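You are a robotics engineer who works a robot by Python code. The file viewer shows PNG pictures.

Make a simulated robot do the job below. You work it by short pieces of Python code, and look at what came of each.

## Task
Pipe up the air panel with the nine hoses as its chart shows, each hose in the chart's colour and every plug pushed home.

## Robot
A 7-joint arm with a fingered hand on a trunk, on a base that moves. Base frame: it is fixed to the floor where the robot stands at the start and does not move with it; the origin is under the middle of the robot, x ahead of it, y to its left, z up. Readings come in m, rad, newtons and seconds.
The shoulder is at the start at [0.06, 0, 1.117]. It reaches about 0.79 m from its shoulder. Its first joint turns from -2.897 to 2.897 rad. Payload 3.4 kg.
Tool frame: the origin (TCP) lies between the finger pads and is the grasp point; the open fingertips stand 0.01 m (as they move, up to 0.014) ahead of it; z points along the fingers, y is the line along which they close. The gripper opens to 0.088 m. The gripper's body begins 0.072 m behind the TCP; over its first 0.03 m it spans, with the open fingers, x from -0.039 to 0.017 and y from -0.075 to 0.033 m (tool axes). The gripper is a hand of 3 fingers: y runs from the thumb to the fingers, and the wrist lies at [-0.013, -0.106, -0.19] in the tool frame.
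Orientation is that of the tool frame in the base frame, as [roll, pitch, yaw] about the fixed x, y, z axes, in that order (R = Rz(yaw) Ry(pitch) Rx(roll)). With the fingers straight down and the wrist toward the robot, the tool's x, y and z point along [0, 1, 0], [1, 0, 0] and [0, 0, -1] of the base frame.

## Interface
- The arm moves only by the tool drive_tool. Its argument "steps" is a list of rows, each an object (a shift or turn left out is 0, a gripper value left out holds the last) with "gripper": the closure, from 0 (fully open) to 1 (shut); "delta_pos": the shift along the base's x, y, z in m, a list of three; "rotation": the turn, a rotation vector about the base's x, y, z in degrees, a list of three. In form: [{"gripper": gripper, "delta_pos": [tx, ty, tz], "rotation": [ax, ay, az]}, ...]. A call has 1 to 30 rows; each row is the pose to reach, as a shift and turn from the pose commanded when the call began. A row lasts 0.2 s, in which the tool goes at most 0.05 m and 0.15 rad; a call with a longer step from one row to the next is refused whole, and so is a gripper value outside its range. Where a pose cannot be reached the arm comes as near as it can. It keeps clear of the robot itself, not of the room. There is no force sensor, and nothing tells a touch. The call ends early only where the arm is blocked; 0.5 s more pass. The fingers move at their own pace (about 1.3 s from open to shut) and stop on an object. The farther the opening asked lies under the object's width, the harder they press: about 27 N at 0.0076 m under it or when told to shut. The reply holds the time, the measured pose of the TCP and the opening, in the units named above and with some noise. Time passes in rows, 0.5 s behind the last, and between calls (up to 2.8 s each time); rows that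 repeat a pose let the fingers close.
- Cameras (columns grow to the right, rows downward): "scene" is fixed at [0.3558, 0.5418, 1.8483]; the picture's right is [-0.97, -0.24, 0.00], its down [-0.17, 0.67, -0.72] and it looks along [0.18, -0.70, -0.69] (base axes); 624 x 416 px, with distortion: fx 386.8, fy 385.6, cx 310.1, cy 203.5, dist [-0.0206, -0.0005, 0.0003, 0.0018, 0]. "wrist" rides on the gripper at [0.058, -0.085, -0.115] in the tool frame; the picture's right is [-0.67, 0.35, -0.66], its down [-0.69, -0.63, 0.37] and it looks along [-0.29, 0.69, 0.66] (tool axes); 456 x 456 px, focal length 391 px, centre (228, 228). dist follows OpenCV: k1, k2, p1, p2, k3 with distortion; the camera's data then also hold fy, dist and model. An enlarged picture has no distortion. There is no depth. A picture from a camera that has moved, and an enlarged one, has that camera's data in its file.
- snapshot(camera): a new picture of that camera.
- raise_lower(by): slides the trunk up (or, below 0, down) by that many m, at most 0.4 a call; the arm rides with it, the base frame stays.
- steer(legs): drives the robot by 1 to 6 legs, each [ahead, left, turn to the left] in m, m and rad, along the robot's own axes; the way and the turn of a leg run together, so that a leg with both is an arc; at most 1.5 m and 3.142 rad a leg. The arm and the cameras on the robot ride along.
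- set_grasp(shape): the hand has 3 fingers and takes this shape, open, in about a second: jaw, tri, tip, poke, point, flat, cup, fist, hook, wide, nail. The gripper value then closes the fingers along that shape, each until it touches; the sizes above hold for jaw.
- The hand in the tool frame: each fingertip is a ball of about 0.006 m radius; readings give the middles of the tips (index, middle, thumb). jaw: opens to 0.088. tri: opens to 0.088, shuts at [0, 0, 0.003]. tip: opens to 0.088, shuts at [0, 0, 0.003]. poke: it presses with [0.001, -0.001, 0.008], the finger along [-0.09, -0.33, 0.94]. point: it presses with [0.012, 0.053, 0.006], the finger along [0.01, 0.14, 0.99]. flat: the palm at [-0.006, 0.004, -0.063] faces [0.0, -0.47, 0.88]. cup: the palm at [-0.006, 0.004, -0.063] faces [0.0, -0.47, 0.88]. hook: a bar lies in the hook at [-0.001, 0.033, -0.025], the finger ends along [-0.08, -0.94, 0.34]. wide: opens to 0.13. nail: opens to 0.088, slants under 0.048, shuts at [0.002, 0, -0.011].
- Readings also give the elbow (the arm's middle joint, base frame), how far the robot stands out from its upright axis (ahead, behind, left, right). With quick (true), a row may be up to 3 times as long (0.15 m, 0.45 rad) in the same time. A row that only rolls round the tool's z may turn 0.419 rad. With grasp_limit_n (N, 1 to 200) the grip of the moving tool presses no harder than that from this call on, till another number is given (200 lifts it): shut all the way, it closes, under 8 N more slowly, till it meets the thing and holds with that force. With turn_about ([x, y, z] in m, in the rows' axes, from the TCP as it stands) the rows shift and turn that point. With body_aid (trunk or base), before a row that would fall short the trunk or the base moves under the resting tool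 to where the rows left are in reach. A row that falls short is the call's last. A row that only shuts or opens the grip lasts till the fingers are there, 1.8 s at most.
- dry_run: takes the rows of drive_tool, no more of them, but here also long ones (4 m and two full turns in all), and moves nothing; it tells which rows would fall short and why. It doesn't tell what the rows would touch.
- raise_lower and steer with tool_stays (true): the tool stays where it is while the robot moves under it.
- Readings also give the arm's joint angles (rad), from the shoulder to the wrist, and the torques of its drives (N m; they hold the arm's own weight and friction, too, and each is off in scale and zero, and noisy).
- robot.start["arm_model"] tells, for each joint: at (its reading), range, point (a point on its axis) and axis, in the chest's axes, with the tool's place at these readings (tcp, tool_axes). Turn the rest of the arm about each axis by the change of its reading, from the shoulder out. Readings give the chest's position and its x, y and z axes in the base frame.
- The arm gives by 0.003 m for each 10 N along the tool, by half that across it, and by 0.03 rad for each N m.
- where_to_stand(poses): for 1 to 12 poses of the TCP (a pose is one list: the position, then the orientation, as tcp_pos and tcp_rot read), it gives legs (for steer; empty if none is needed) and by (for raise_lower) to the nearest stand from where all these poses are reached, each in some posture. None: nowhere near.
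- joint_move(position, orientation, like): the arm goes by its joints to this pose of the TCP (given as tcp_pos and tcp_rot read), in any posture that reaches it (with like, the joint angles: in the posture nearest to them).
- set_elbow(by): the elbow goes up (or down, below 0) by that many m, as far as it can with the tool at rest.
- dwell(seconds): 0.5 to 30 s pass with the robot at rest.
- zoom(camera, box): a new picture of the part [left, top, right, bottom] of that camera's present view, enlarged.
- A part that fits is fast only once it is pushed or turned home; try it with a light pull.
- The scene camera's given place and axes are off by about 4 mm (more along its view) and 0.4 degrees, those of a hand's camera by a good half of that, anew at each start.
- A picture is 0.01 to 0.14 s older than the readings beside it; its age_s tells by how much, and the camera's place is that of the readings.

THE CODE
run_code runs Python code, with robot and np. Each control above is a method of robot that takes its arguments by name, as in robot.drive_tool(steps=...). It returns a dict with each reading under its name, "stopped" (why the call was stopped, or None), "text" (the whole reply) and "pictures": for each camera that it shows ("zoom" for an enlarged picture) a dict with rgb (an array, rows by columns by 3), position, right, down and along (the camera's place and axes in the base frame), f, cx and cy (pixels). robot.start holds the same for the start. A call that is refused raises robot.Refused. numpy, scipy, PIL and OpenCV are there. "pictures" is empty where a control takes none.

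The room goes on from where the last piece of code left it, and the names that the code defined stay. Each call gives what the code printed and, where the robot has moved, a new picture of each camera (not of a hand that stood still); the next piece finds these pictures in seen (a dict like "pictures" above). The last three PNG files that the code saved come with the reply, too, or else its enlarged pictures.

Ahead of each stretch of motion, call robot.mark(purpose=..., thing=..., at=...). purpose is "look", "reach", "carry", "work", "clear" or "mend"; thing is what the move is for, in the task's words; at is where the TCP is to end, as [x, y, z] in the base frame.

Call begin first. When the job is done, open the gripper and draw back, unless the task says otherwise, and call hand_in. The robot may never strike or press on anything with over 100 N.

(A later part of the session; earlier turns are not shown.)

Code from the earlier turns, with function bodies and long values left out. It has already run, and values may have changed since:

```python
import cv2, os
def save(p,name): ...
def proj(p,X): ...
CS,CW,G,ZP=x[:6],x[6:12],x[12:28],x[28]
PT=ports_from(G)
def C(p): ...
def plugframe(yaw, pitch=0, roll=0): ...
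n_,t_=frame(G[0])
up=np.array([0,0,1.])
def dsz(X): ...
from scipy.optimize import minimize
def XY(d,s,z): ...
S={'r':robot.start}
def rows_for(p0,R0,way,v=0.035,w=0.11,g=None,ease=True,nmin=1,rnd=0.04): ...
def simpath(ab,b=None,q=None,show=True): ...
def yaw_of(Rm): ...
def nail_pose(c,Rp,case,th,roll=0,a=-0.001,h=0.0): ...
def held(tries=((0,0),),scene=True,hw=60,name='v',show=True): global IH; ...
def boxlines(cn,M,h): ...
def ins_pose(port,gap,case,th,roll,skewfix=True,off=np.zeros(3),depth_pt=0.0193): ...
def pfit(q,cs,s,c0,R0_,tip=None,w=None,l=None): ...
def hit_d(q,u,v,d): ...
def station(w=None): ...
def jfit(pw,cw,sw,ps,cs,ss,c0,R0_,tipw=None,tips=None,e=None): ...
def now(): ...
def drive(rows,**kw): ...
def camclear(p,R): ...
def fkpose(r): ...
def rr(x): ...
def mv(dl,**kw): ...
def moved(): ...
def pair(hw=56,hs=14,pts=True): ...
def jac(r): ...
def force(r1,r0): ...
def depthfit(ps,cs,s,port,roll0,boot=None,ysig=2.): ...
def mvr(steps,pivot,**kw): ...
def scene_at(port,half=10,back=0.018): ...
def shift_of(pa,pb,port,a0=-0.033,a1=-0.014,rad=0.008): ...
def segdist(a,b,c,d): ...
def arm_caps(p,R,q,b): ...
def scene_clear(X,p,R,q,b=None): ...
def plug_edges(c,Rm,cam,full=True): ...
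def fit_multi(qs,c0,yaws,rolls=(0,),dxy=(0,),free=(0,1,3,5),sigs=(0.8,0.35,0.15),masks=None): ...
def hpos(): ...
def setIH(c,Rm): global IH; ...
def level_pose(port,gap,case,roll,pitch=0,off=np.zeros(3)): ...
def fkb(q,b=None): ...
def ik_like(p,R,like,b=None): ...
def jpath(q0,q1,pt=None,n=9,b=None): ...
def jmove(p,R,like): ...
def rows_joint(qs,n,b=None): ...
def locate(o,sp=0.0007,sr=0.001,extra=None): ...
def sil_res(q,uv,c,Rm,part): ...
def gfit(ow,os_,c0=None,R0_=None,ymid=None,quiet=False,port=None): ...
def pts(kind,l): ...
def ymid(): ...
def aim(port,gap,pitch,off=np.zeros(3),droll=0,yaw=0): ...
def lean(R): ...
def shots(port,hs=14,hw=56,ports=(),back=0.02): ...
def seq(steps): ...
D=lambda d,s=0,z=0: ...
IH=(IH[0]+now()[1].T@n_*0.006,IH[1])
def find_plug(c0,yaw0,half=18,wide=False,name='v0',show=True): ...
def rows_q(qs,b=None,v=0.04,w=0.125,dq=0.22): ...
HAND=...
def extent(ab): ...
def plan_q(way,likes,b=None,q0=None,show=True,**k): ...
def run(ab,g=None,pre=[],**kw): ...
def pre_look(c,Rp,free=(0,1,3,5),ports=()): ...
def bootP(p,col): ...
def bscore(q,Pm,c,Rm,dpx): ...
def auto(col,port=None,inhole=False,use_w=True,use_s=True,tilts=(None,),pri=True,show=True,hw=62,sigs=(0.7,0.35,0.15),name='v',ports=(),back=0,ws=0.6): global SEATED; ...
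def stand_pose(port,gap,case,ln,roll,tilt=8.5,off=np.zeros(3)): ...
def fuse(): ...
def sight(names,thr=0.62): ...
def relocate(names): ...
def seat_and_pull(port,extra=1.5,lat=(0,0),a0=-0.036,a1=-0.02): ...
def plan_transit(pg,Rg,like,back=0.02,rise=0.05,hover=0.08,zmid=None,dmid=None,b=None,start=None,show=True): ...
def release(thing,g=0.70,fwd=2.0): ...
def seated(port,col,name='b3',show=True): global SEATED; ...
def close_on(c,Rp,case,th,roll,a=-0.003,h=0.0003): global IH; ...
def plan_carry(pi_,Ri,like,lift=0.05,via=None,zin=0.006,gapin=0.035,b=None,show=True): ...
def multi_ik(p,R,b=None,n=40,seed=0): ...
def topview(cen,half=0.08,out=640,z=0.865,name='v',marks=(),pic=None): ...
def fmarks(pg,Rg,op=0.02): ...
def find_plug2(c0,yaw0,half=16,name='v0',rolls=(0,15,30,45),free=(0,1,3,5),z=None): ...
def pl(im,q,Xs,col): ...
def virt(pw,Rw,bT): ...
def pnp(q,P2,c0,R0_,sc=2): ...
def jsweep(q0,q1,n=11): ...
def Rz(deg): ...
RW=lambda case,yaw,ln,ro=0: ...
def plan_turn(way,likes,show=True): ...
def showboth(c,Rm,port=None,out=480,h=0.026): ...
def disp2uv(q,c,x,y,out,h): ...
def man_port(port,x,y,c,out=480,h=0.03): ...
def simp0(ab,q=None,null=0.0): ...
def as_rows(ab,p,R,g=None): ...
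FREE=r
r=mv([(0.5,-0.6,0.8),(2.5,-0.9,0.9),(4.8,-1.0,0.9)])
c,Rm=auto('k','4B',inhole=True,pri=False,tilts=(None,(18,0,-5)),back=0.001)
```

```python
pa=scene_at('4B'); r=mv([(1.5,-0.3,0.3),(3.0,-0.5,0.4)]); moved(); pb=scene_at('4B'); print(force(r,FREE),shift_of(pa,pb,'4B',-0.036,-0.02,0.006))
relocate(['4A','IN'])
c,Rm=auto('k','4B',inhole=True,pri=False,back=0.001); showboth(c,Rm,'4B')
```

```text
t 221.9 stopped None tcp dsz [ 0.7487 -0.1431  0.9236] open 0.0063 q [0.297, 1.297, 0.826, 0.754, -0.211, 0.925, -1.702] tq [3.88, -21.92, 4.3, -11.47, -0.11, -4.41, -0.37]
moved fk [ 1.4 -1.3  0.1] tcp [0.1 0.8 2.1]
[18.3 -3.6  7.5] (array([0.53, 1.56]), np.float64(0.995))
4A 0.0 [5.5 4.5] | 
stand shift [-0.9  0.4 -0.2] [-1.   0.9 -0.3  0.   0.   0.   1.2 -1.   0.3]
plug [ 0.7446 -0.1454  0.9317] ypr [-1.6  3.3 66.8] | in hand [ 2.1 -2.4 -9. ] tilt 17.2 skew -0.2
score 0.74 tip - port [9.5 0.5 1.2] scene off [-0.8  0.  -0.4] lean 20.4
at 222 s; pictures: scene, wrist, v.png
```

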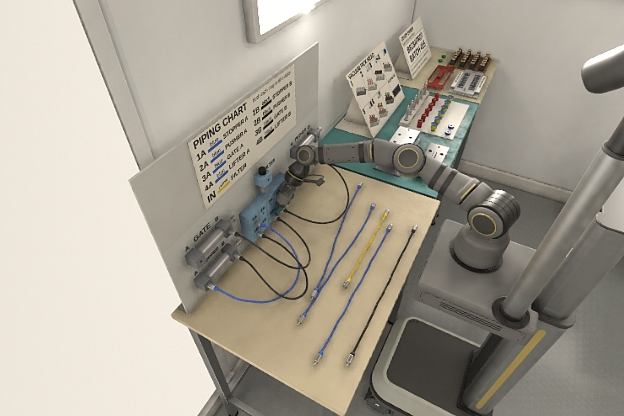

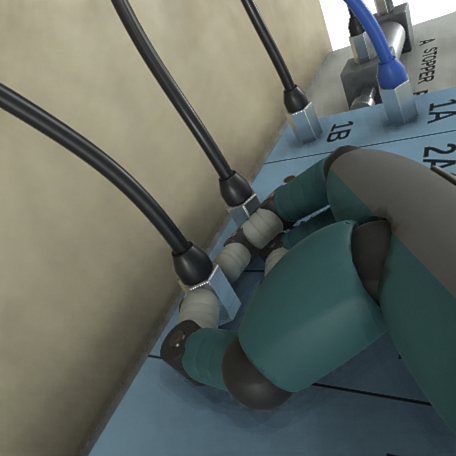

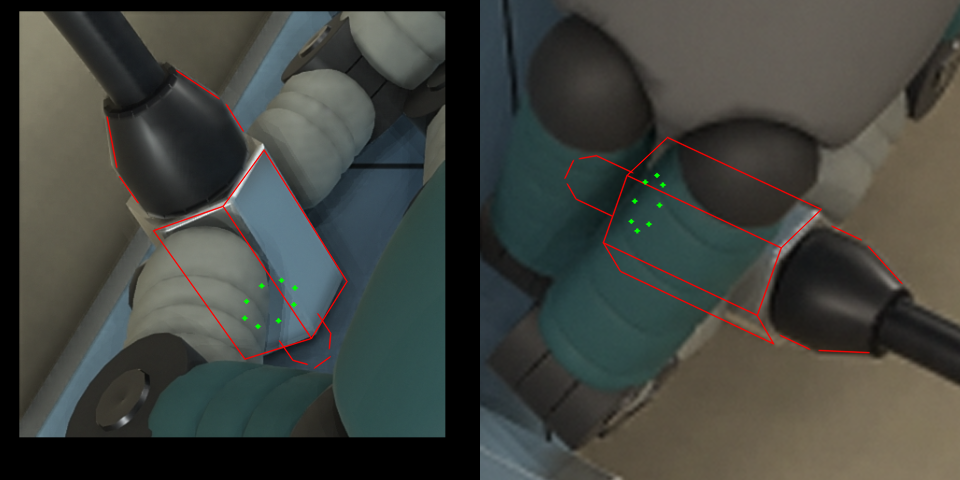

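```python
ok=seat_and_pull('4B',extra=1.5,lat=(0.6,-1.8))
relocate(['4A','IN']); c,Rm=auto('k','4B',inhole=True,pri=False,back=-0.001,name='v1')
topview(XY(0.52,-0.15,0.865),half=0.36,out=800,name='v0',pic=robot.zoom(camera='scene',box=[200,140,500,380])['pictures']['zoom']);
```

```text
t 222.6 stopped None tcp dsz [ 0.749  -0.1434  0.9238] open 0.0057 q [0.291, 1.304, 0.824, 0.74, -0.211, 0.932, -1.707] tq [3.84, -21.89, 4.5, -12.48, -0.06, -5.26, -0.4]
press [22.8 -2.8  6.7] (array([-0.21,  0.41]), np.float64(0.998))
t 223.6 stopped None tcp dsz [ 0.7471 -0.1449  0.923 ] open 0.0053 q [0.332, 1.26, 0.826, 0.841, -0.206, 0.874, -1.689] tq [1.59, -14.41, 2.43, -3.26, 0.03, 0.48, 0.1]
pull [-3.8 -2.8  1.2] (array([-1.48,  1.59]), np.float64(0.99))
4A 0.0 [5.5 3.6] | 
stand shift [ 0.   0.5 -0.2] [ 0.2  0.6 -0.2  0.   0.   0.  -0.2 -0.7  0.3]
plug [ 0.7438 -0.1462  0.9309] ypr [ 2.2  4.7 63.9] | in hand [ 0.4 -1.3 -8.3] tilt 15.7 skew 4.1
score 0.73 tip - port [9.  0.9 1.1] scene off [-0.  -0.1  0.1] lean 20.6
at 224 s; pictures: scene, wrist, v.png, v1.png, v0.png
```

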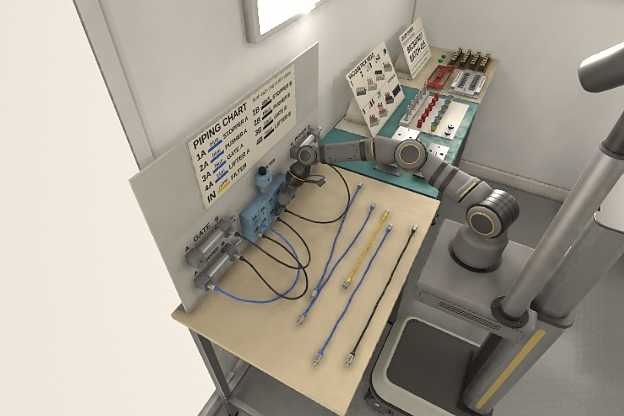

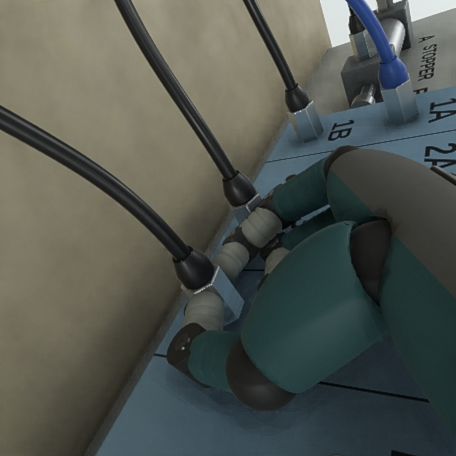

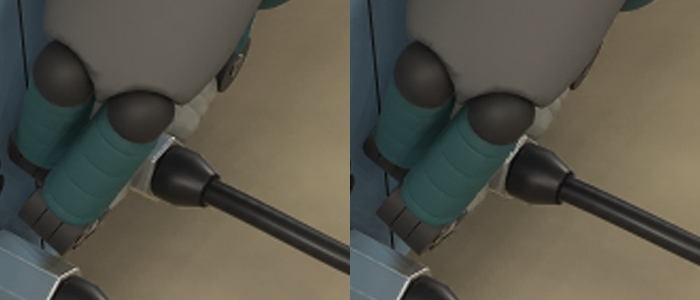

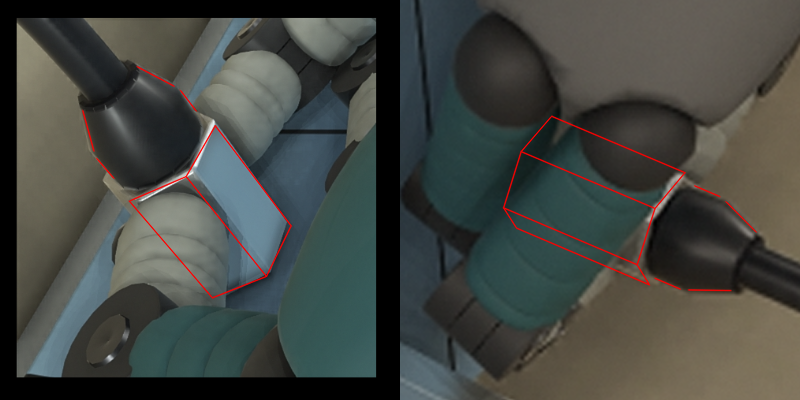

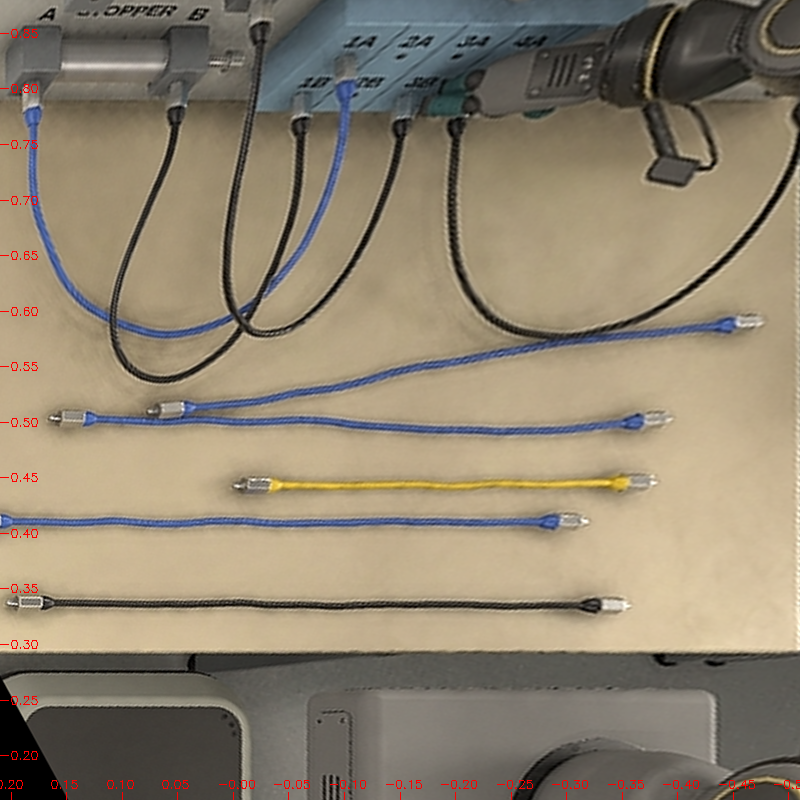

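```python
def rod(A,ta,B,tb,Lh,Lg,N=22,init=None):
    """hose from A (leaving along ta) to B (leaving along tb); Lg = (EI/w)^(1/3); dsz coordinates"""
    l=Lh/N
    def pts_(x):
        a,b=x[:N],x[N:]; T=np.stack([np.cos(b)*np.cos(a),np.cos(b)*np.sin(a),np.sin(b)],1); return A+np.vstack([np.zeros(3),np.cumsum(T*l,0)]),T
    def E(x):
        P,T=pts_(x); TT=np.vstack([ta,T,-tb]); w=np.ones(N+1); w[[0,-1]]=2
        return (w*((TT[1:]-TT[:-1])**2).sum(1)).sum()/(2*l)+l*(P[:,2]-0.86).sum()/Lg**3+2e5*(np.minimum(P[:,2]-0.865,0)**2).sum()+1e6*((P[-1]-B)**2).sum()
    sg=np.sign(B[1]-A[1]); x0=np.concatenate([np.pi-sg*np.linspace(0,np.pi,N),np.zeros(N)]) if init is None else init
    s=minimize(E,x0,method='L-BFGS-B',options=dict(maxiter=1500,maxfun=200000)); return pts_(s.x)[0]
def loop(a,b,Lg,Lh=0.474):
    t=np.array([-np.cos(0.06),0,-np.sin(0.06)]); return rod(dsz(PT[a])+t*0.0325,t,dsz(PT[b])+t*0.0325,t,Lh,Lg)
p=robot.zoom(camera='scene',box=[195,145,405,315])['pictures']['zoom']; q=C(p); im=np.ascontiguousarray(np.asarray(p['rgb']).astype(np.uint8))
im=cv2.resize(im,None,fx=2,fy=2,interpolation=cv2.INTER_CUBIC)
for Lg,col in ((0.16,(255,0,0)),(0.2,(0,255,0))):
    for a,b in (('4B','LIB'),('GAB','3B'),('STA','1A'),('STB','1B')):
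        P_=loop(a,b,Lg); print(Lg,a,b,np.round(P_[np.argmin(P_[:,0])],3))
        uv=np.array([proj(q,XY(*x)) for x in P_])*2+0.5; cv2.polylines(im,[uv.round().astype(np.int32)],False,col,1,cv2.LINE_AA)
save(im,'v')
```

```text
0.16 4B LIB [ 0.57  -0.287  0.883]
0.16 GAB 3B [0.554 0.019 0.939]
0.16 STA 1A [0.557 0.094 0.903]
0.16 STB 1B [0.537 0.047 0.866]
0.2 4B LIB [ 0.563 -0.286  0.903]
0.2 GAB 3B [0.548 0.01  0.958]
0.2 STA 1A [0.55  0.097 0.925]
0.2 STB 1B [0.528 0.045 0.89 ]
at 224 s; pictures: v.png
```

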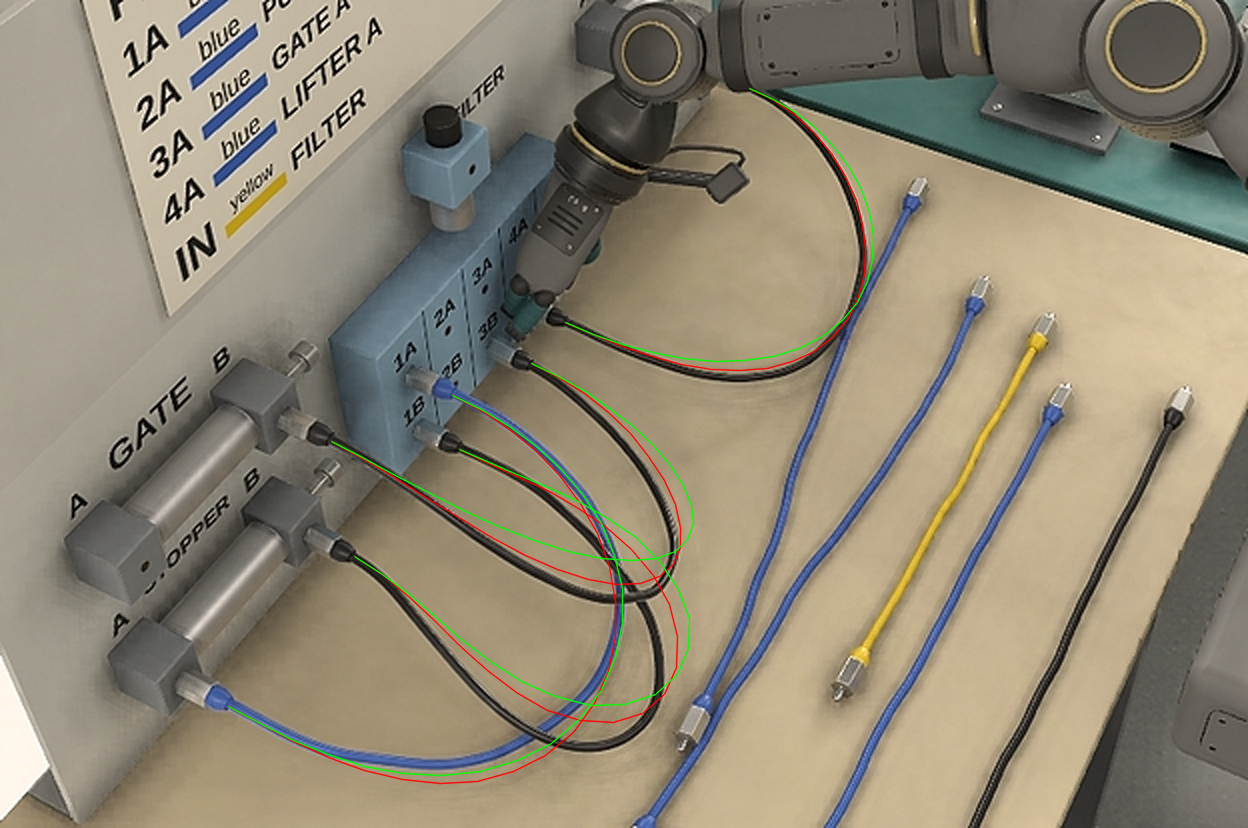

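```python
LOOPS={n:loop(a,b,0.15) for n,(a,b) in dict(k3=('4B','LIB'),k2=('GAB','3B'),b1=('STA','1A'),k1=('STB','1B')).items()}
def dense(P,k=4): return np.vstack([P[i]+(P[i+1]-P[i])*f for i in range(len(P)-1) for f in np.arange(k)/k]+[P[-1]])
def addplugs(P,a,b): return np.vstack([dsz(PT[a]),P,dsz(PT[b])])
for n,(a,b) in dict(k3=('4B','LIB'),k2=('GAB','3B'),b1=('STA','1A'),k1=('STB','1B')).items(): LOOPS[n]=dense(addplugs(LOOPS[n],a,b))
HN=['idx tip','th tip','th knuckle','idx knuckle','mid','palm','th base','body','wrist','cam','bracket']
HAND2=HAND+[((0.03,-0.09,-0.14),0.012)]
def hose_clear(p,R,skip=(),op=0.006):
    best=(9,)
    for (a,r),nm in zip(HAND2,HN):
        a=np.array(a,float)
        if nm in('idx tip','idx knuckle'): a[1]+=op
        if nm in('th tip','th knuckle'): a[1]-=op
        X=dsz(p+R@a)
        for n,P in LOOPS.items():
            if n in skip: continue
            d=np.linalg.norm(P-X,axis=1).min()-r-0.003
            if d<best[0]: best=(round(d,3),nm,n)
    return best
cK,RK=find_plug(XY(0.503,0.140,ZP),G[0]+np.pi/2,wide=True)
for th in (12,21,30):
    for ro in (0,-8,-15,-22):
        pg,Rg=nail_pose(cK,RK,'B',th,roll=ro,a=-0.003); q,e=ik_like(pg,Rg,np.array([-0.3,1.2,0.6,0.8,0,1.4,-2.4])); P_=fkb(q)[2]
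        print(th,ro,[hose_clear(pg+up*h,Rg) for h in (0,0.04)],np.round(q,2),round(e,4),np.linalg.norm(P_[5]-P_[1]).round(3))
```

```text
plug on table [0.5016 0.1488 0.8686] [88.5 -0.   0. ] 0.44
12 0 [(np.float64(-0.005), 'bracket', 'k2'), (np.float64(0.005), 'cam', 'k2')] [-0.64  1.56  0.1   0.24  0.44  1.7  -2.54] 0.0112 0.575
12 -8 [(np.float64(-0.011), 'cam', 'k2'), (np.float64(0.019), 'cam', 'k2')] [-0.54  1.44  0.55  0.5  -0.08  1.52 -2.48] 0.0001 0.57
12 -15 [(np.float64(0.002), 'cam', 'k2'), (np.float64(0.028), 'th knuckle', 'b1')] [-0.49  1.28  0.54  0.82 -0.13  1.29 -2.45] 0.0 0.552
12 -22 [(np.float64(0.018), 'cam', 'k2'), (np.float64(0.033), 'th knuckle', 'b1')] [-0.48  1.17  0.52  1.01 -0.19  1.11 -2.41] 0.0001 0.533
21 0 [(np.float64(-0.014), 'wrist', 'k2'), (np.float64(0.01), 'cam', 'k2')] [-0.55  1.59  0.54  0.24  0.1   1.67 -2.61] 0.0002 0.575
21 -8 [(np.float64(-0.006), 'cam', 'k2'), (np.float64(0.016), 'cam', 'k2')] [-0.4   1.33  0.62  0.78 -0.05  1.33 -2.6 ] 0.0002 0.554
21 -15 [(np.float64(-0.004), 'cam', 'k2'), (np.float64(0.026), 'cam', 'k2')] [-0.37  1.22  0.62  0.99 -0.1   1.14 -2.59] 0.0 0.535
21 -22 [(np.float64(0.008), 'cam', 'k2'), (np.float64(0.033), 'th knuckle', 'b1')] [-0.36  1.13  0.6   1.15 -0.15  0.98 -2.56] 0.0001 0.517
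30 0 [(np.float64(-0.013), 'wrist', 'k2'), (np.float64(0.013), 'body', 'k2')] [-0.34  1.44  0.7   0.68  0.04  1.42 -2.73] 0.0 0.562
30 -8 [(np.float64(-0.001), 'bracket', 'k2'), (np.float64(0.015), 'cam', 'k2')] [-0.28  1.31  0.7   0.94 -0.01  1.21 -2.74] 0.0 0.541
30 -15 [(np.float64(-0.006), 'cam', 'k2'), (np.float64(0.021), 'cam', 'k2')] [-0.25  1.22  0.7   1.11 -0.07  1.04 -2.74] 0.0 0.522
30 -22 [(np.float64(-0.001), 'cam', 'k2'), (np.float64(0.03), 'cam', 'k2')] [-0.24  1.14  0.69  1.25 -0.12  0.88 -2.72] 0.0 0.504
at 224 s; pictures: v0.png
```

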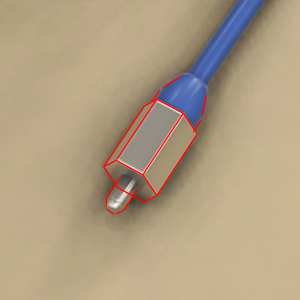

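```python
pg,Rg=nail_pose(cK,RK,'B',12,roll=-13,a=-0.003,h=0.011)
def path_clear(ab,skip=(),op=0.006,st=2): print([ (float(x[0]),)+x[1:] for x in (hose_clear(p,R,skip,op) for p,R in ab[::st])])
p,R=now(); LG=np.array([-0.5,1.3,0.55,0.75,-0.1,1.35,-2.45])
way=[(p-n_*0.02-R[:,2]*0.055,R),(XY(0.57,-0.07,1.03),RW('B',35,15,-8)),(pg+up*0.085-n_*0.005,Rg),(pg,Rg)]
likes=[None,[0.2,0.7,0.7,1.5,0,1.0,-2.1],LG,None]
ab=plan_turn(way,likes); simp0(ab); path_clear(ab)
print(robot.dry_run(steps=as_rows(ab,p,R))['text'])
```

```text
16 rows; postures [[0.48, 1.02, 0.88, 1.19, -0.17, 0.79, -1.61], [0.36, 0.63, 0.75, 1.49, 0.16, 1.12, -2.08], [-0.47, 1.11, 0.57, 0.81, -0.08, 1.47, -2.39], [-0.49, 1.29, 0.54, 0.76, -0.11, 1.36, -2.46]]
 front [0.744 0.693 0.659 0.634 0.647 0.643 0.615 0.608] 
 low [0.941 0.986 1.008 1.028 1.015 0.992 0.962 0.888]
[[0.738, -0.144, 0.941], [0.657, -0.107, 0.997], [0.572, -0.062, 1.028], [0.559, 0.038, 1.005], [0.511, 0.133, 0.963], [0.503, 0.149, 0.87]]
sim end [-0.37  1.4   0.95  0.76 -0.52  1.4  -2.32] err 0.0 elbow [ 0.372 -0.118  1.143] min|J6| 0.81 margin [2.33 0.66 1.47 0.72 2.34 0.52 0.68]
[(0.017, 'idx tip', 'k2'), (0.058, 'idx tip', 'k2'), (0.081, 'idx tip', 'b1'), (0.11, 'idx tip', 'b1'), (0.068, 'idx tip', 'k2'), (0.025, 'th knuckle', 'k2'), (0.051, 'th knuckle', 'k2'), (0.021, 'cam', 'k2')]
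every row is in reach
fingertips at the last pose, as now bent (base frame): [[0.511, 0.014, 0.876], [0.512, 0.015, 0.919], [0.53, 0.008, 0.883]]
at 224 s; pictures: scene, wrist
```

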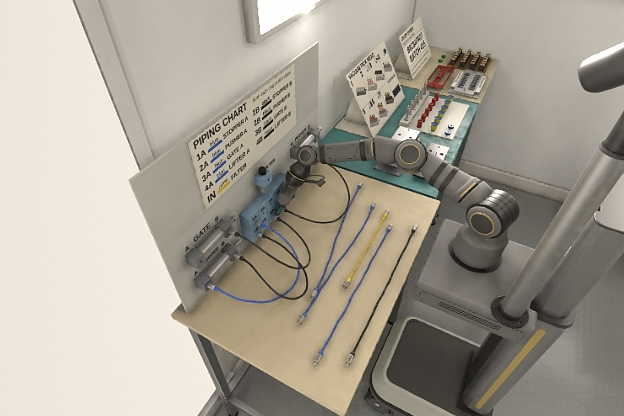

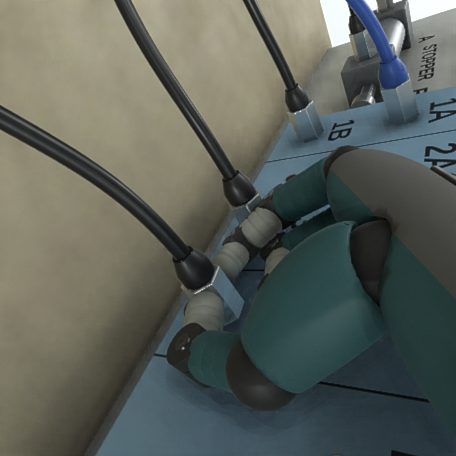

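```python
pb=scene_at('4B'); r=mv([(-1.8,0.3,0)]); pc=scene_at('4B'); f=force(r,FREE); sh=shift_of(pb,pc,'4B',-0.036,-0.02,0.006); print(f,sh)
if sh[0][0]>-1.5 and f[0]<-4:
    release('black hose, plug in 4B',fwd=2.5,g=0.73)
    p,R=now(); way[0]=(p-n_*0.02-R[:,2]*0.055,R); way[1]=(XY(0.56,-0.07,1.035),way[1][1])
    ab=plan_turn(way,likes,show=False)
    robot.mark(purpose='reach',thing='blue hose, plug for 4A',at=[float(a) for a in pg])
    r=run(ab); fuse(); c2,R2=pre_look(cK,RK); seated('4B','k')
```

```text
t 224.2 stopped None tcp dsz [ 0.7444 -0.147   0.9216] open 0.005 q [0.34, 1.253, 0.826, 0.86, -0.206, 0.866, -1.686] tq [0.12, -13.58, 2.92, -2.85, 0.25, 1.27, 0.15]
[-6.9 -1.5  2. ] (array([-1.27,  1.69]), np.float64(0.99))
t 225.2 stopped None tcp dsz [ 0.7451 -0.148   0.9243] open 0.0235 q [0.339, 1.257, 0.826, 0.85, -0.206, 0.873, -1.689] tq [-0.05, -14.04, 3.45, -3.65, 0.28, -0.17, -0.02]
t 229.4 stopped None tcp dsz [0.5015 0.1499 0.872 ] open 0.0237 q [-0.372, 1.379, 0.916, 0.773, -0.49, 1.388, -2.33] tq [-0.01, -14.43, 3.26, -2.94, 0.24, 0.13, -0.02]
  err mm [-1.   0.2  2. ] [-1.6  0.5  2.3] deg [ 0.  -0.3  0.1]
plug [0.502  0.149  0.8686] [ 1.256 -0.002 -0.117] 0.4 tips mm [[-3.0, 18.8, 10.6], [-3.5, -18.3, 15.5]]
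4B depth 8.0 yaw,pitch [2.4 2.8] score 0.58
at 229 s; pictures: scene, wrist, v.png, b3.png
```

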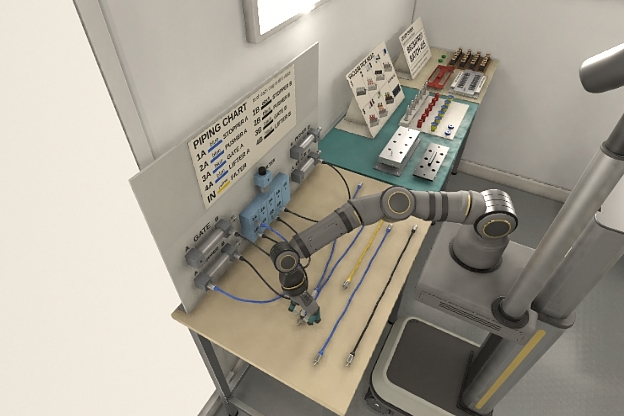

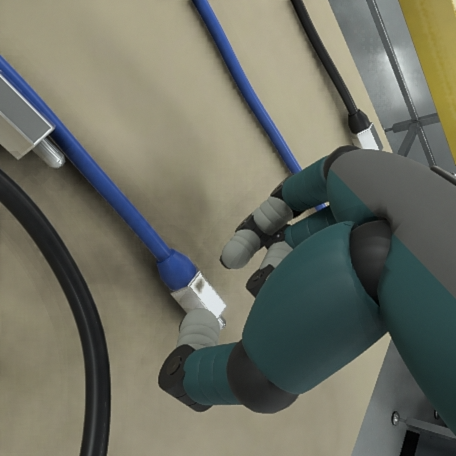

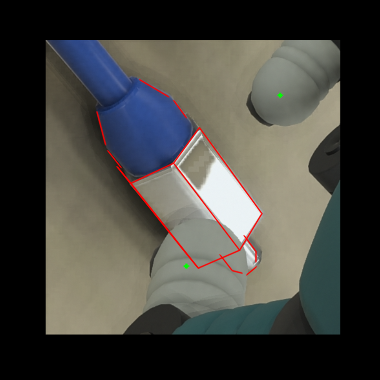

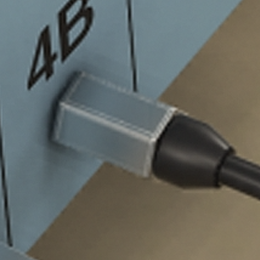

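```python
r=close_on(c2,R2,'B',12,-12,a=-0.004,h=0.0011)
c,Rm=auto('b',pri=False,use_s=True); p,R=now()
tips=p+np.array(S['r']['fingertips'])[[0,2]]@R.T; print(np.round((tips-c)@plugframe(yaw_of(Rm))*1000,1),tips[:,2])
pi_,Ri=stand_pose('4A',0.02,'B',17,-5,tilt=0)
way=[(p+up*0.055-n_*0.005,R),(XY(0.49,0.0,0.975),RW('B',62,12,-10)),(XY(0.58,-0.135,0.99),RW('B',15,15,-6)),(pi_-n_*0.035+up*0.006,Ri),(pi_,Ri)]
likes=[None,[0,0.9,0.8,1.5,-0.2,1.2,-2.3],[0.4,0.7,0.7,1.6,0.1,0.8,-1.9],[0.4,0.95,0.7,1.2,0,0.8,-1.75],None]
ab=plan_q(way,likes,v=0.035,w=0.125,dq=0.24); ab=[(p+up*0.002,R),(p+up*0.005,R)]+[a for a in ab if np.linalg.norm(a[0]-p)>0.008]
print(len(ab),np.round([dsz(a[0]+a[1]@IH[0]) for a in ab[::2]],3).tolist()); simp0(ab); path_clear(ab,op=0)
```

```text
t 231.6 stopped None tcp dsz [0.5041 0.1483 0.8589] open 0.0112 q [-0.377, 1.419, 0.915, 0.73, -0.478, 1.386, -2.328] tq [-0.07, -14.49, 3.27, -2.77, 0.22, 0.17, 0.0]
[[0.0029, 0.0094, -0.0116], [-0.0078, -0.0036, -0.0445], [0.0019, -0.0137, -0.0115]] err [ 0.1 -0.5 -0.5] [ 0.8 -0.2 -0.8]
plug [0.5047 0.1476 0.8684] ypr [88.9 -3.  -3.2] | in hand [-1.4 -2.9 -8.9] tilt 14.8 skew 3.0
[[ -4.2  12.6  -0.8]
 [ -4.2 -10.    4.1]] [0.8676 0.8725]
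19 rows; postures [[-0.34, 1.29, 0.95, 0.82, -0.45, 1.43, -2.27], [0.21, 0.72, 0.85, 1.62, -0.02, 1.12, -2.2], [0.58, 0.62, 0.77, 1.67, 0.21, 0.89, -1.99], [0.42, 0.91, 0.72, 1.25, 0.03, 0.85, -1.71], [0.31, 1.05, 0.67, 0.97, -0.0, 0.96, -1.7]]
 front [0.611 0.61  0.607 0.59  0.599 0.608 0.612 0.635 0.69  0.728] 
 low [0.873 0.932 0.965 0.975 0.978 0.982 0.987 0.989 0.977 0.969]
21 [[0.505, 0.148, 0.87], [0.504, 0.148, 0.883], [0.505, 0.132, 0.942], [0.507, 0.075, 0.976], [0.494, 0.011, 0.985], [0.516, -0.03, 0.988], [0.544, -0.068, 0.992], [0.568, -0.111, 0.996], [0.612, -0.139, 0.998], [0.677, -0.146, 0.985], [0.715, -0.147, 0.978]]
sim end [ 0.37  1.08  0.79  0.99 -0.13  0.96 -1.64] err 0.0 elbow [ 0.373 -0.301  1.218] min|J6| 0.85 margin [2.15 0.65 1.49 0.71 2.38 0.59 0.68]
[(0.0, 'cam', 'k2'), (0.01, 'cam', 'k2'), (0.053, 'th knuckle', 'b1'), (0.028, 'th knuckle', 'k2'), (0.063, 'th knuckle', 'k2'), (0.078, 'idx tip', 'k2'), (0.082, 'idx tip', 'k2'), (0.092, 'idx tip', 'k2'), (0.085, 'idx tip', 'k2'), (0.055, 'idx tip', 'k3'), (0.04, 'idx tip', 'k3')]
at 232 s; pictures: scene, wrist, v.png
```

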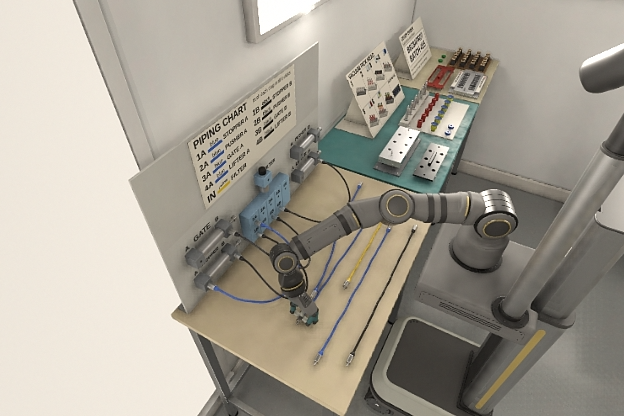

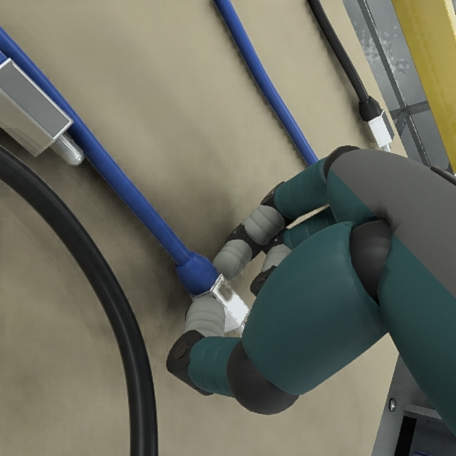

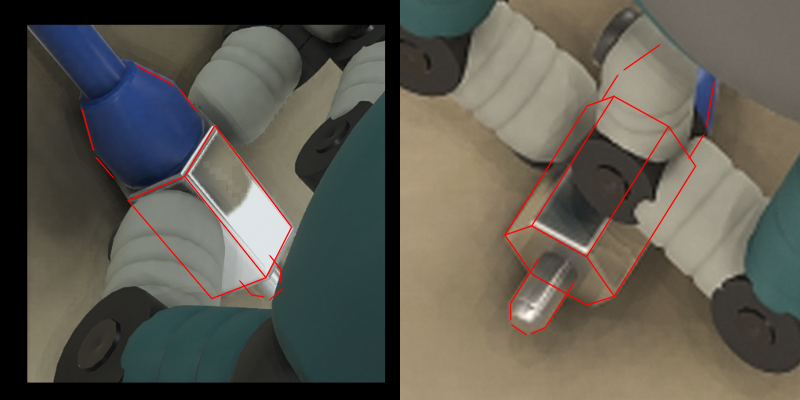

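```python
def bow(X,yaw,pitch,endp,endyaw):
    t=-np.array([np.cos(np.radians(yaw))*np.cos(np.radians(pitch)),np.sin(np.radians(yaw))*np.cos(np.radians(pitch)),np.sin(np.radians(pitch))]); tb=-np.array([np.cos(np.radians(endyaw)),np.sin(np.radians(endyaw)),0])
    A=np.array(X)+t*0.022; B=np.array([*endp,0.868])+tb*0.022; N=22
    a0=np.arctan2(t[1],t[0])%(2*np.pi); a1=np.arctan2(-tb[1],-tb[0])%(2*np.pi)
    P=rod(A,t,B,tb,0.474,0.15,init=np.concatenate([np.linspace(a0,a1,N)+0.5*np.sin(np.linspace(0,2*np.pi,N))*-np.sign(a1-a0),np.linspace(-0.5,0,N)])); print(np.round(P[::3],3).tolist()); return P
for X,yw,pt in (((0.52,0.0,1.0),62,20),((0.6,-0.11,1.01),20,20),((0.74,-0.146,0.983),0,3)): bow(X,yw,pt,(0.5,-0.378),-90)
way=[(p+up*0.055-n_*0.005,R),(XY(0.51,0.01,0.995),RW('B',65,30,-10)),(XY(0.60,-0.11,1.0),RW('B',22,32,-6)),(pi_-n_*0.035+up*0.006,RW('B',2,24,-5)),(pi_,Ri)]
ab=plan_q(way,likes,v=0.035,w=0.125,dq=0.24); ab=[(p+up*0.002,R),(p+up*0.005,R)]+[a for a in ab if np.linalg.norm(a[0]-p)>0.008]
print(len(ab),np.round([dsz(a[0]+a[1]@IH[0]) for a in ab[::2]],3).tolist()); simp0(ab); path_clear(ab,op=0)
```

```text
[[0.51, -0.018, 0.992], [0.469, -0.057, 0.963], [0.421, -0.082, 0.928], [0.385, -0.12, 0.892], [0.386, -0.179, 0.869], [0.422, -0.232, 0.865], [0.467, -0.278, 0.866], [0.498, -0.335, 0.868]]
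[[0.581, -0.117, 1.002], [0.521, -0.12, 0.978], [0.465, -0.109, 0.949], [0.416, -0.121, 0.91], [0.401, -0.17, 0.875], [0.427, -0.228, 0.865], [0.468, -0.278, 0.865], [0.497, -0.335, 0.868]]
[[0.718, -0.146, 0.982], [0.656, -0.134, 0.969], [0.6, -0.115, 0.942], [0.546, -0.114, 0.909], [0.501, -0.147, 0.879], [0.482, -0.207, 0.866], [0.488, -0.271, 0.865], [0.499, -0.335, 0.868]]
19 rows; postures [[-0.34, 1.29, 0.95, 0.82, -0.45, 1.43, -2.27], [0.44, 0.77, 1.05, 1.68, 0.02, 0.99, -2.49], [0.75, 0.69, 1.0, 1.77, 0.21, 0.69, -2.28], [0.51, 0.87, 0.78, 1.39, 0.04, 0.71, -1.83], [0.32, 1.06, 0.68, 0.97, -0.02, 0.96, -1.7]]
 front [0.611 0.616 0.619 0.594 0.593 0.597 0.613 0.654 0.698 0.728] 
 low [0.873 0.933 0.976 0.993 0.994 0.996 0.998 0.99  0.974 0.969]
21 [[0.505, 0.148, 0.87], [0.504, 0.148, 0.884], [0.509, 0.134, 0.943], [0.522, 0.082, 0.987], [0.513, 0.017, 1.004], [0.538, -0.022, 1.005], [0.567, -0.06, 1.007], [0.593, -0.103, 1.008], [0.641, -0.13, 0.999], [0.691, -0.147, 0.983], [0.715, -0.147, 0.978]]
sim end [ 0.36  1.08  0.77  0.99 -0.11  0.95 -1.65] err 0.0 elbow [ 0.373 -0.3    1.22 ] min|J6| 0.68 margin [2.03 0.65 1.34 0.71 2.38 0.59 0.67]
[(0.0, 'cam', 'k2'), (0.01, 'cam', 'k2'), (0.052, 'th knuckle', 'b1'), (0.022, 'th knuckle', 'k2'), (0.066, 'th knuckle', 'k2'), (0.076, 'idx tip', 'k2'), (0.085, 'idx tip', 'k2'), (0.092, 'idx tip', 'k2'), (0.075, 'idx tip', 'k2'), (0.049, 'idx tip', 'k3'), (0.04, 'idx tip', 'k3')]
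at 232 s; pictures: none, as the robot has not moved
```

```python
for X,yw,pt in (((0.53,0.08,1.04),85,25),((0.615,-0.01,1.07),62,28),((0.665,-0.10,1.04),35,25),((0.69,-0.14,1.0),10,18)): bow(X,yw,pt,(0.5,-0.378),-90)
way=[(p+up*0.06-n_*0.005,R),(XY(0.525,0.085,1.035),RW('B',82,30,-12)),(XY(0.615,-0.01,1.065),RW('B',60,36,-10)),(XY(0.665,-0.10,1.035),RW('B',32,33,-7)),(pi_-n_*0.025+up*0.012,RW('B',6,24,-5)),(pi_,Ri)]
likes=[None,[0.1,0.9,1.0,1.3,-0.1,1.2,-2.5],[0.4,0.9,1.0,1.3,0,1.1,-2.3],[0.5,0.9,0.9,1.3,0,0.9,-2.1],[0.4,0.95,0.7,1.2,0,0.8,-1.75],None]
ab=plan_q(way,likes,v=0.035,w=0.125,dq=0.24); ab=[(p+up*0.002,R),(p+up*0.005,R)]+[a for a in ab if np.linalg.norm(a[0]-p)>0.008]
print(len(ab),np.round([dsz(a[0]+a[1]@IH[0]) for a in ab[::2]],3).tolist()); simp0(ab); path_clear(ab,op=0)
print(robot.dry_run(steps=as_rows(ab,p,R))['text'])
```

```text
[[0.528, 0.06, 1.031], [0.523, 0.008, 0.993], [0.517, -0.036, 0.946], [0.511, -0.084, 0.904], [0.506, -0.142, 0.875], [0.502, -0.205, 0.865], [0.5, -0.27, 0.865], [0.5, -0.334, 0.868]]
[[0.606, -0.027, 1.06], [0.574, -0.063, 1.017], [0.539, -0.078, 0.965], [0.505, -0.099, 0.914], [0.481, -0.145, 0.877], [0.477, -0.207, 0.865], [0.488, -0.271, 0.865], [0.499, -0.335, 0.868]]
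[[0.649, -0.111, 1.031], [0.597, -0.124, 0.996], [0.546, -0.114, 0.957], [0.498, -0.113, 0.915], [0.461, -0.15, 0.879], [0.458, -0.212, 0.865], [0.479, -0.273, 0.865], [0.498, -0.335, 0.868]]
[[0.669, -0.144, 0.993], [0.611, -0.137, 0.968], [0.558, -0.116, 0.938], [0.504, -0.112, 0.904], [0.462, -0.15, 0.875], [0.457, -0.212, 0.865], [0.478, -0.273, 0.865], [0.498, -0.335, 0.868]]
20 rows; postures [[-0.34, 1.29, 0.95, 0.81, -0.45, 1.44, -2.27], [0.07, 0.93, 1.0, 1.2, -0.1, 1.33, -2.52], [0.34, 0.94, 1.04, 1.14, -0.04, 1.28, -2.47], [0.53, 0.91, 0.97, 1.26, 0.0, 1.03, -2.24], [0.48, 0.92, 0.78, 1.27, 0.02, 0.81, -1.88], [0.32, 1.06, 0.68, 0.97, -0.02, 0.96, -1.69]]
 front [0.611 0.614 0.627 0.639 0.665 0.677 0.68  0.691 0.697 0.717] 
 low [0.873 0.937 0.997 1.038 1.053 1.054 1.04  1.019 0.993 0.973]
22 [[0.505, 0.148, 0.87], [0.504, 0.148, 0.884], [0.507, 0.14, 0.948], [0.522, 0.108, 1.008], [0.546, 0.064, 1.05], [0.592, 0.015, 1.065], [0.629, -0.035, 1.066], [0.653, -0.08, 1.051], [0.67, -0.113, 1.03], [0.684, -0.135, 1.003], [0.708, -0.147, 0.982]]
sim end [ 0.37  1.08  0.79  0.99 -0.14  0.96 -1.64] err 0.0 elbow [ 0.373 -0.302  1.218] min|J6| 0.82 margin [2.29 0.65 1.37 0.71 2.38 0.59 0.59]
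[(0.0, 'cam', 'k2'), (0.01, 'cam', 'k2'), (0.058, 'th knuckle', 'b1'), (0.041, 'th knuckle', 'k2'), (0.06, 'th knuckle', 'k2'), (0.085, 'idx tip', 'k2'), (0.098, 'idx tip', 'b1'), (0.091, 'idx tip', 'b1'), (0.093, 'idx tip', 'b1'), (0.069, 'th tip', 'k3'), (0.045, 'idx tip', 'k3')]
every row is in reach
fingertips at the last pose, as now bent (base frame): [[0.655, -0.31, 0.977], [0.652, -0.319, 1.012], [0.649, -0.333, 0.98]]
at 232 s; pictures: scene, wrist
```

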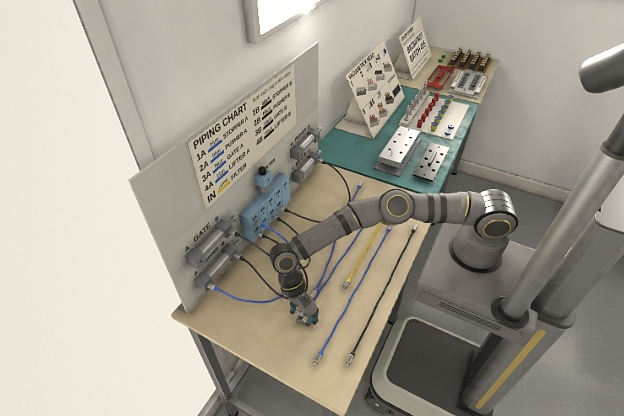

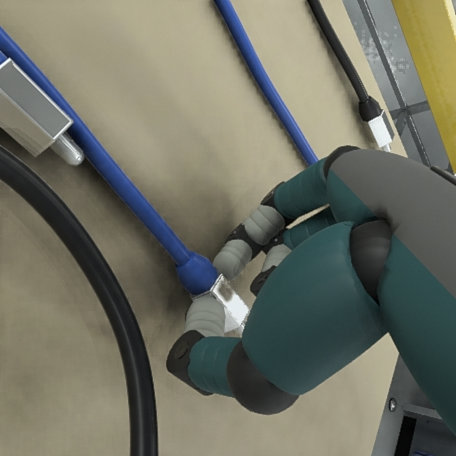

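```python
robot.mark(purpose='carry',thing='blue hose, plug for 4A',at=[float(a) for a in pi_])
r=run(ab,g=1.0,grasp_limit_n=27); print(r['fingertips'])
relocate(['IN','3A','4A','2A','2B'])
c,Rm=auto('b','4A',tilts=((8,0,0),(0,0,0),(-8,0,0),(0,5,20))); showboth(c,Rm,'4A')
```

```text
t 237.0 stopped None tcp dsz [ 0.7176 -0.1459  0.969 ] open 0.0074 q [0.379, 1.112, 0.843, 0.96, -0.197, 0.977, -1.623] tq [-0.66, -13.05, 3.43, -4.02, 0.21, -0.2, -0.02]
  err mm [ 0.8 -1.   1.3] [ 0.8 -1.1  0.3] deg [ 0.1 -0.2  0.3]
[[0.0029, 0.0078, -0.0101], [-0.0074, -0.0021, -0.05], [0.0033, -0.0124, -0.0124]]
3A 0.0 [5.5 2. ] | 4A 0.0 [-5.5 -5.5] | 2A 0.0 [-5.5 -5.5] | 2B 0.0 [ 2.3 -5.5] | 
stand shift [ 0.  -0.  -0.4] [ 0.  -0.  -0.6  0.   0.   0.  -0.   0.   0.7]
0.59 [-0.7 26.   6. ]; 0.59 [-0.8 26.   6. ]; 0.59 [-0.7 26.   6. ]; 0.5 [-2.8 24.3 31.8]; plug [ 0.7179 -0.1472  0.9789] ypr [-0.8 26.   6. ] | in hand [-3.  -2.2 -8.7] tilt -8.7 skew -3.1
score 0.59 tip - port [-18.8  -1.1   3.9] scene off [-0.3 -0.1 -0.1] lean 17.2
at 237 s; pictures: scene, wrist, v.png
```

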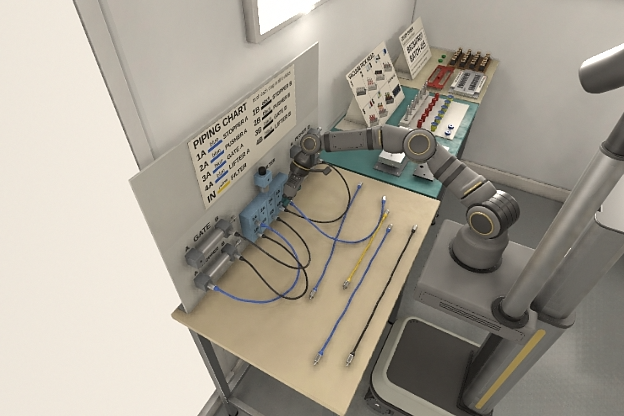

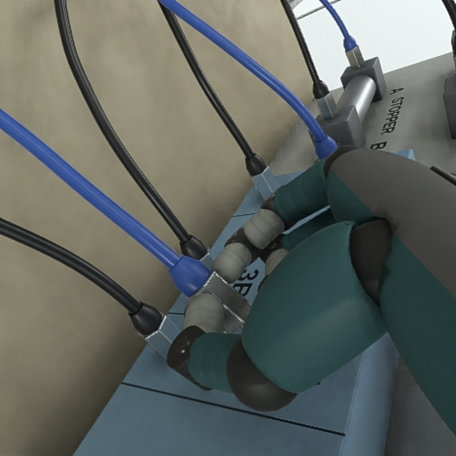

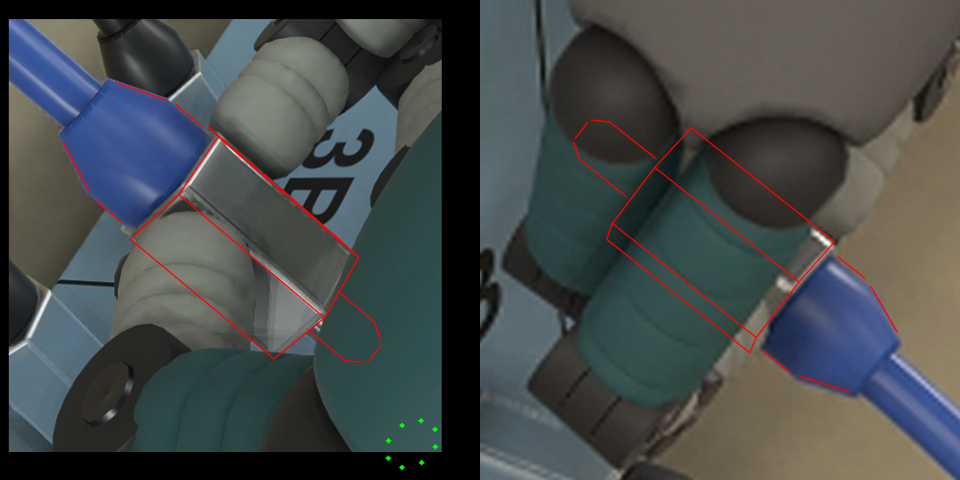

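```python
pi_,Ri=aim('4A',0.003,21.5,yaw=-1.5,off=XY(0,0.0005,-0.0003))
print(dsz(pi_),lean(Ri))
rows,ab=rows_for(*now(),[(pi_,Ri)],v=0.007,w=0.05); simpath(ab+[(pi_+n_*0.008,Ri)])
r=run(ab); FREE=r
relocate(['IN','3A'])
c,Rm=auto('b','4A',tilts=(None,(-5,0,-4))); showboth(c,Rm,'4A')
```

```text
[ 0.732  -0.144   0.9668] 12.7
end q [ 0.15  1.32  0.75  0.42 -0.15  1.27 -1.63] err 0.0001 elbow [ 0.3986 -0.2527  1.1565] wrist [ 0.7105 -0.2347  1.1625] sw 0.573 margin [2.49 0.74 1.73 0.38 2.66 0.74 1.37]
t 238.4 stopped None tcp dsz [ 0.7333 -0.1435  0.9652] open 0.0074 q [0.204, 1.281, 0.803, 0.545, -0.206, 1.216, -1.595] tq [-0.45, -14.35, 2.41, -4.02, 0.28, -0.02, 0.0]
  err mm [ 1.1  1.2 -1.5] [ 1.4  0.4 -1.6] deg [-0.   0.6 -0.4]
3A 0.0 [-0.7 -5.5] | 
stand shift [ 0.1 -0.3 -0.1] [ 0.  -0.5 -0.1  0.   0.   0.  -0.   0.6  0.1]
plug [ 0.7344 -0.1443  0.9745] ypr [-1.4 21.2  5.7] | in hand [-3.1 -2.  -8.6] tilt -9.0 skew -2.6
score 0.55 tip - port [-1.8  1.6 -2. ] scene off [-0.4 -0.  -0.1] lean 12.1
at 238 s; pictures: scene, wrist, v.png
```

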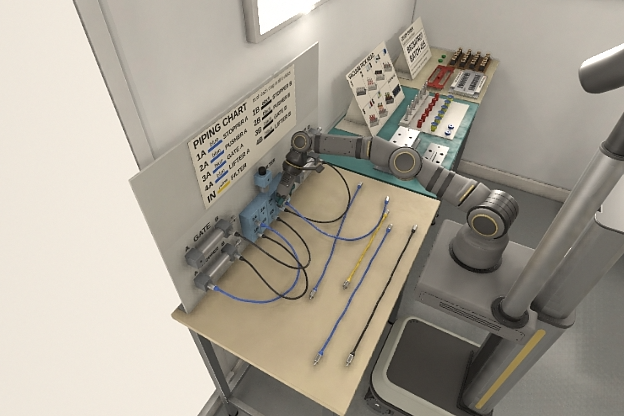

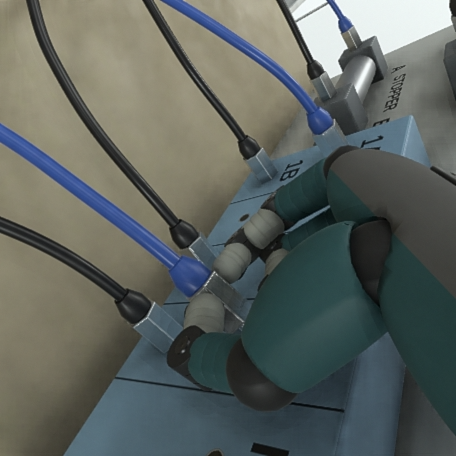

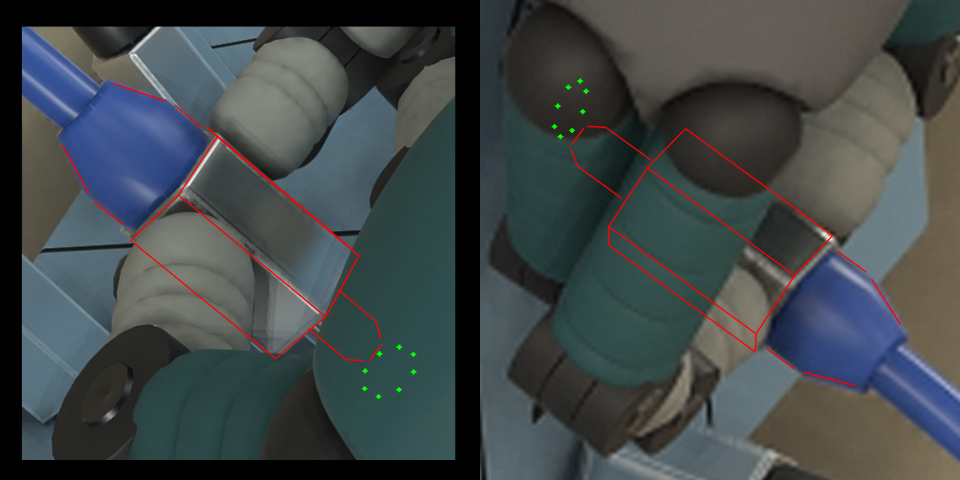

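```python
robot.mark(purpose='work',thing='blue hose, plug into 4A',at=[float(a) for a in now()[0]+XY(0.014,-0.002,0.010)])
r=mv([(0.2,-1.2,1.4),(1.2,-1.6,1.9)]); moved(); print(force(r,FREE)); relocate(['IN','2B'])
c,Rm=auto('b','4A'); showboth(c,Rm,'4A')
```

```text
t 238.9 stopped None tcp dsz [ 0.7341 -0.1439  0.9678] open 0.0074 q [0.199, 1.286, 0.803, 0.527, -0.208, 1.227, -1.597] tq [-0.53, -14.36, 2.33, -4.05, 0.32, -0.01, -0.04]
moved fk [ 0.7 -1.3  1.2] tcp [ 0.7 -0.4  2.6]
[0.  0.1 0. ]
2B 0.84 [-0.8  0.9] | 
stand shift [-0.4 -0.5  0.3] [-0.6 -0.4 -0.8 -0.5  0.5 -0.1  0.4  0.3 -0.6  1.  -1.5]
plug [ 0.7345 -0.1445  0.9758] ypr [-1.4 21.2  6. ] | in hand [-3.1 -2.  -8.6] tilt -8.9 skew -2.7
score 0.56 tip - port [-1.5  1.3 -0.6] scene off [-0.1 -0.2  0.1] lean 12.1
at 239 s; pictures: scene, wrist, v.png
```

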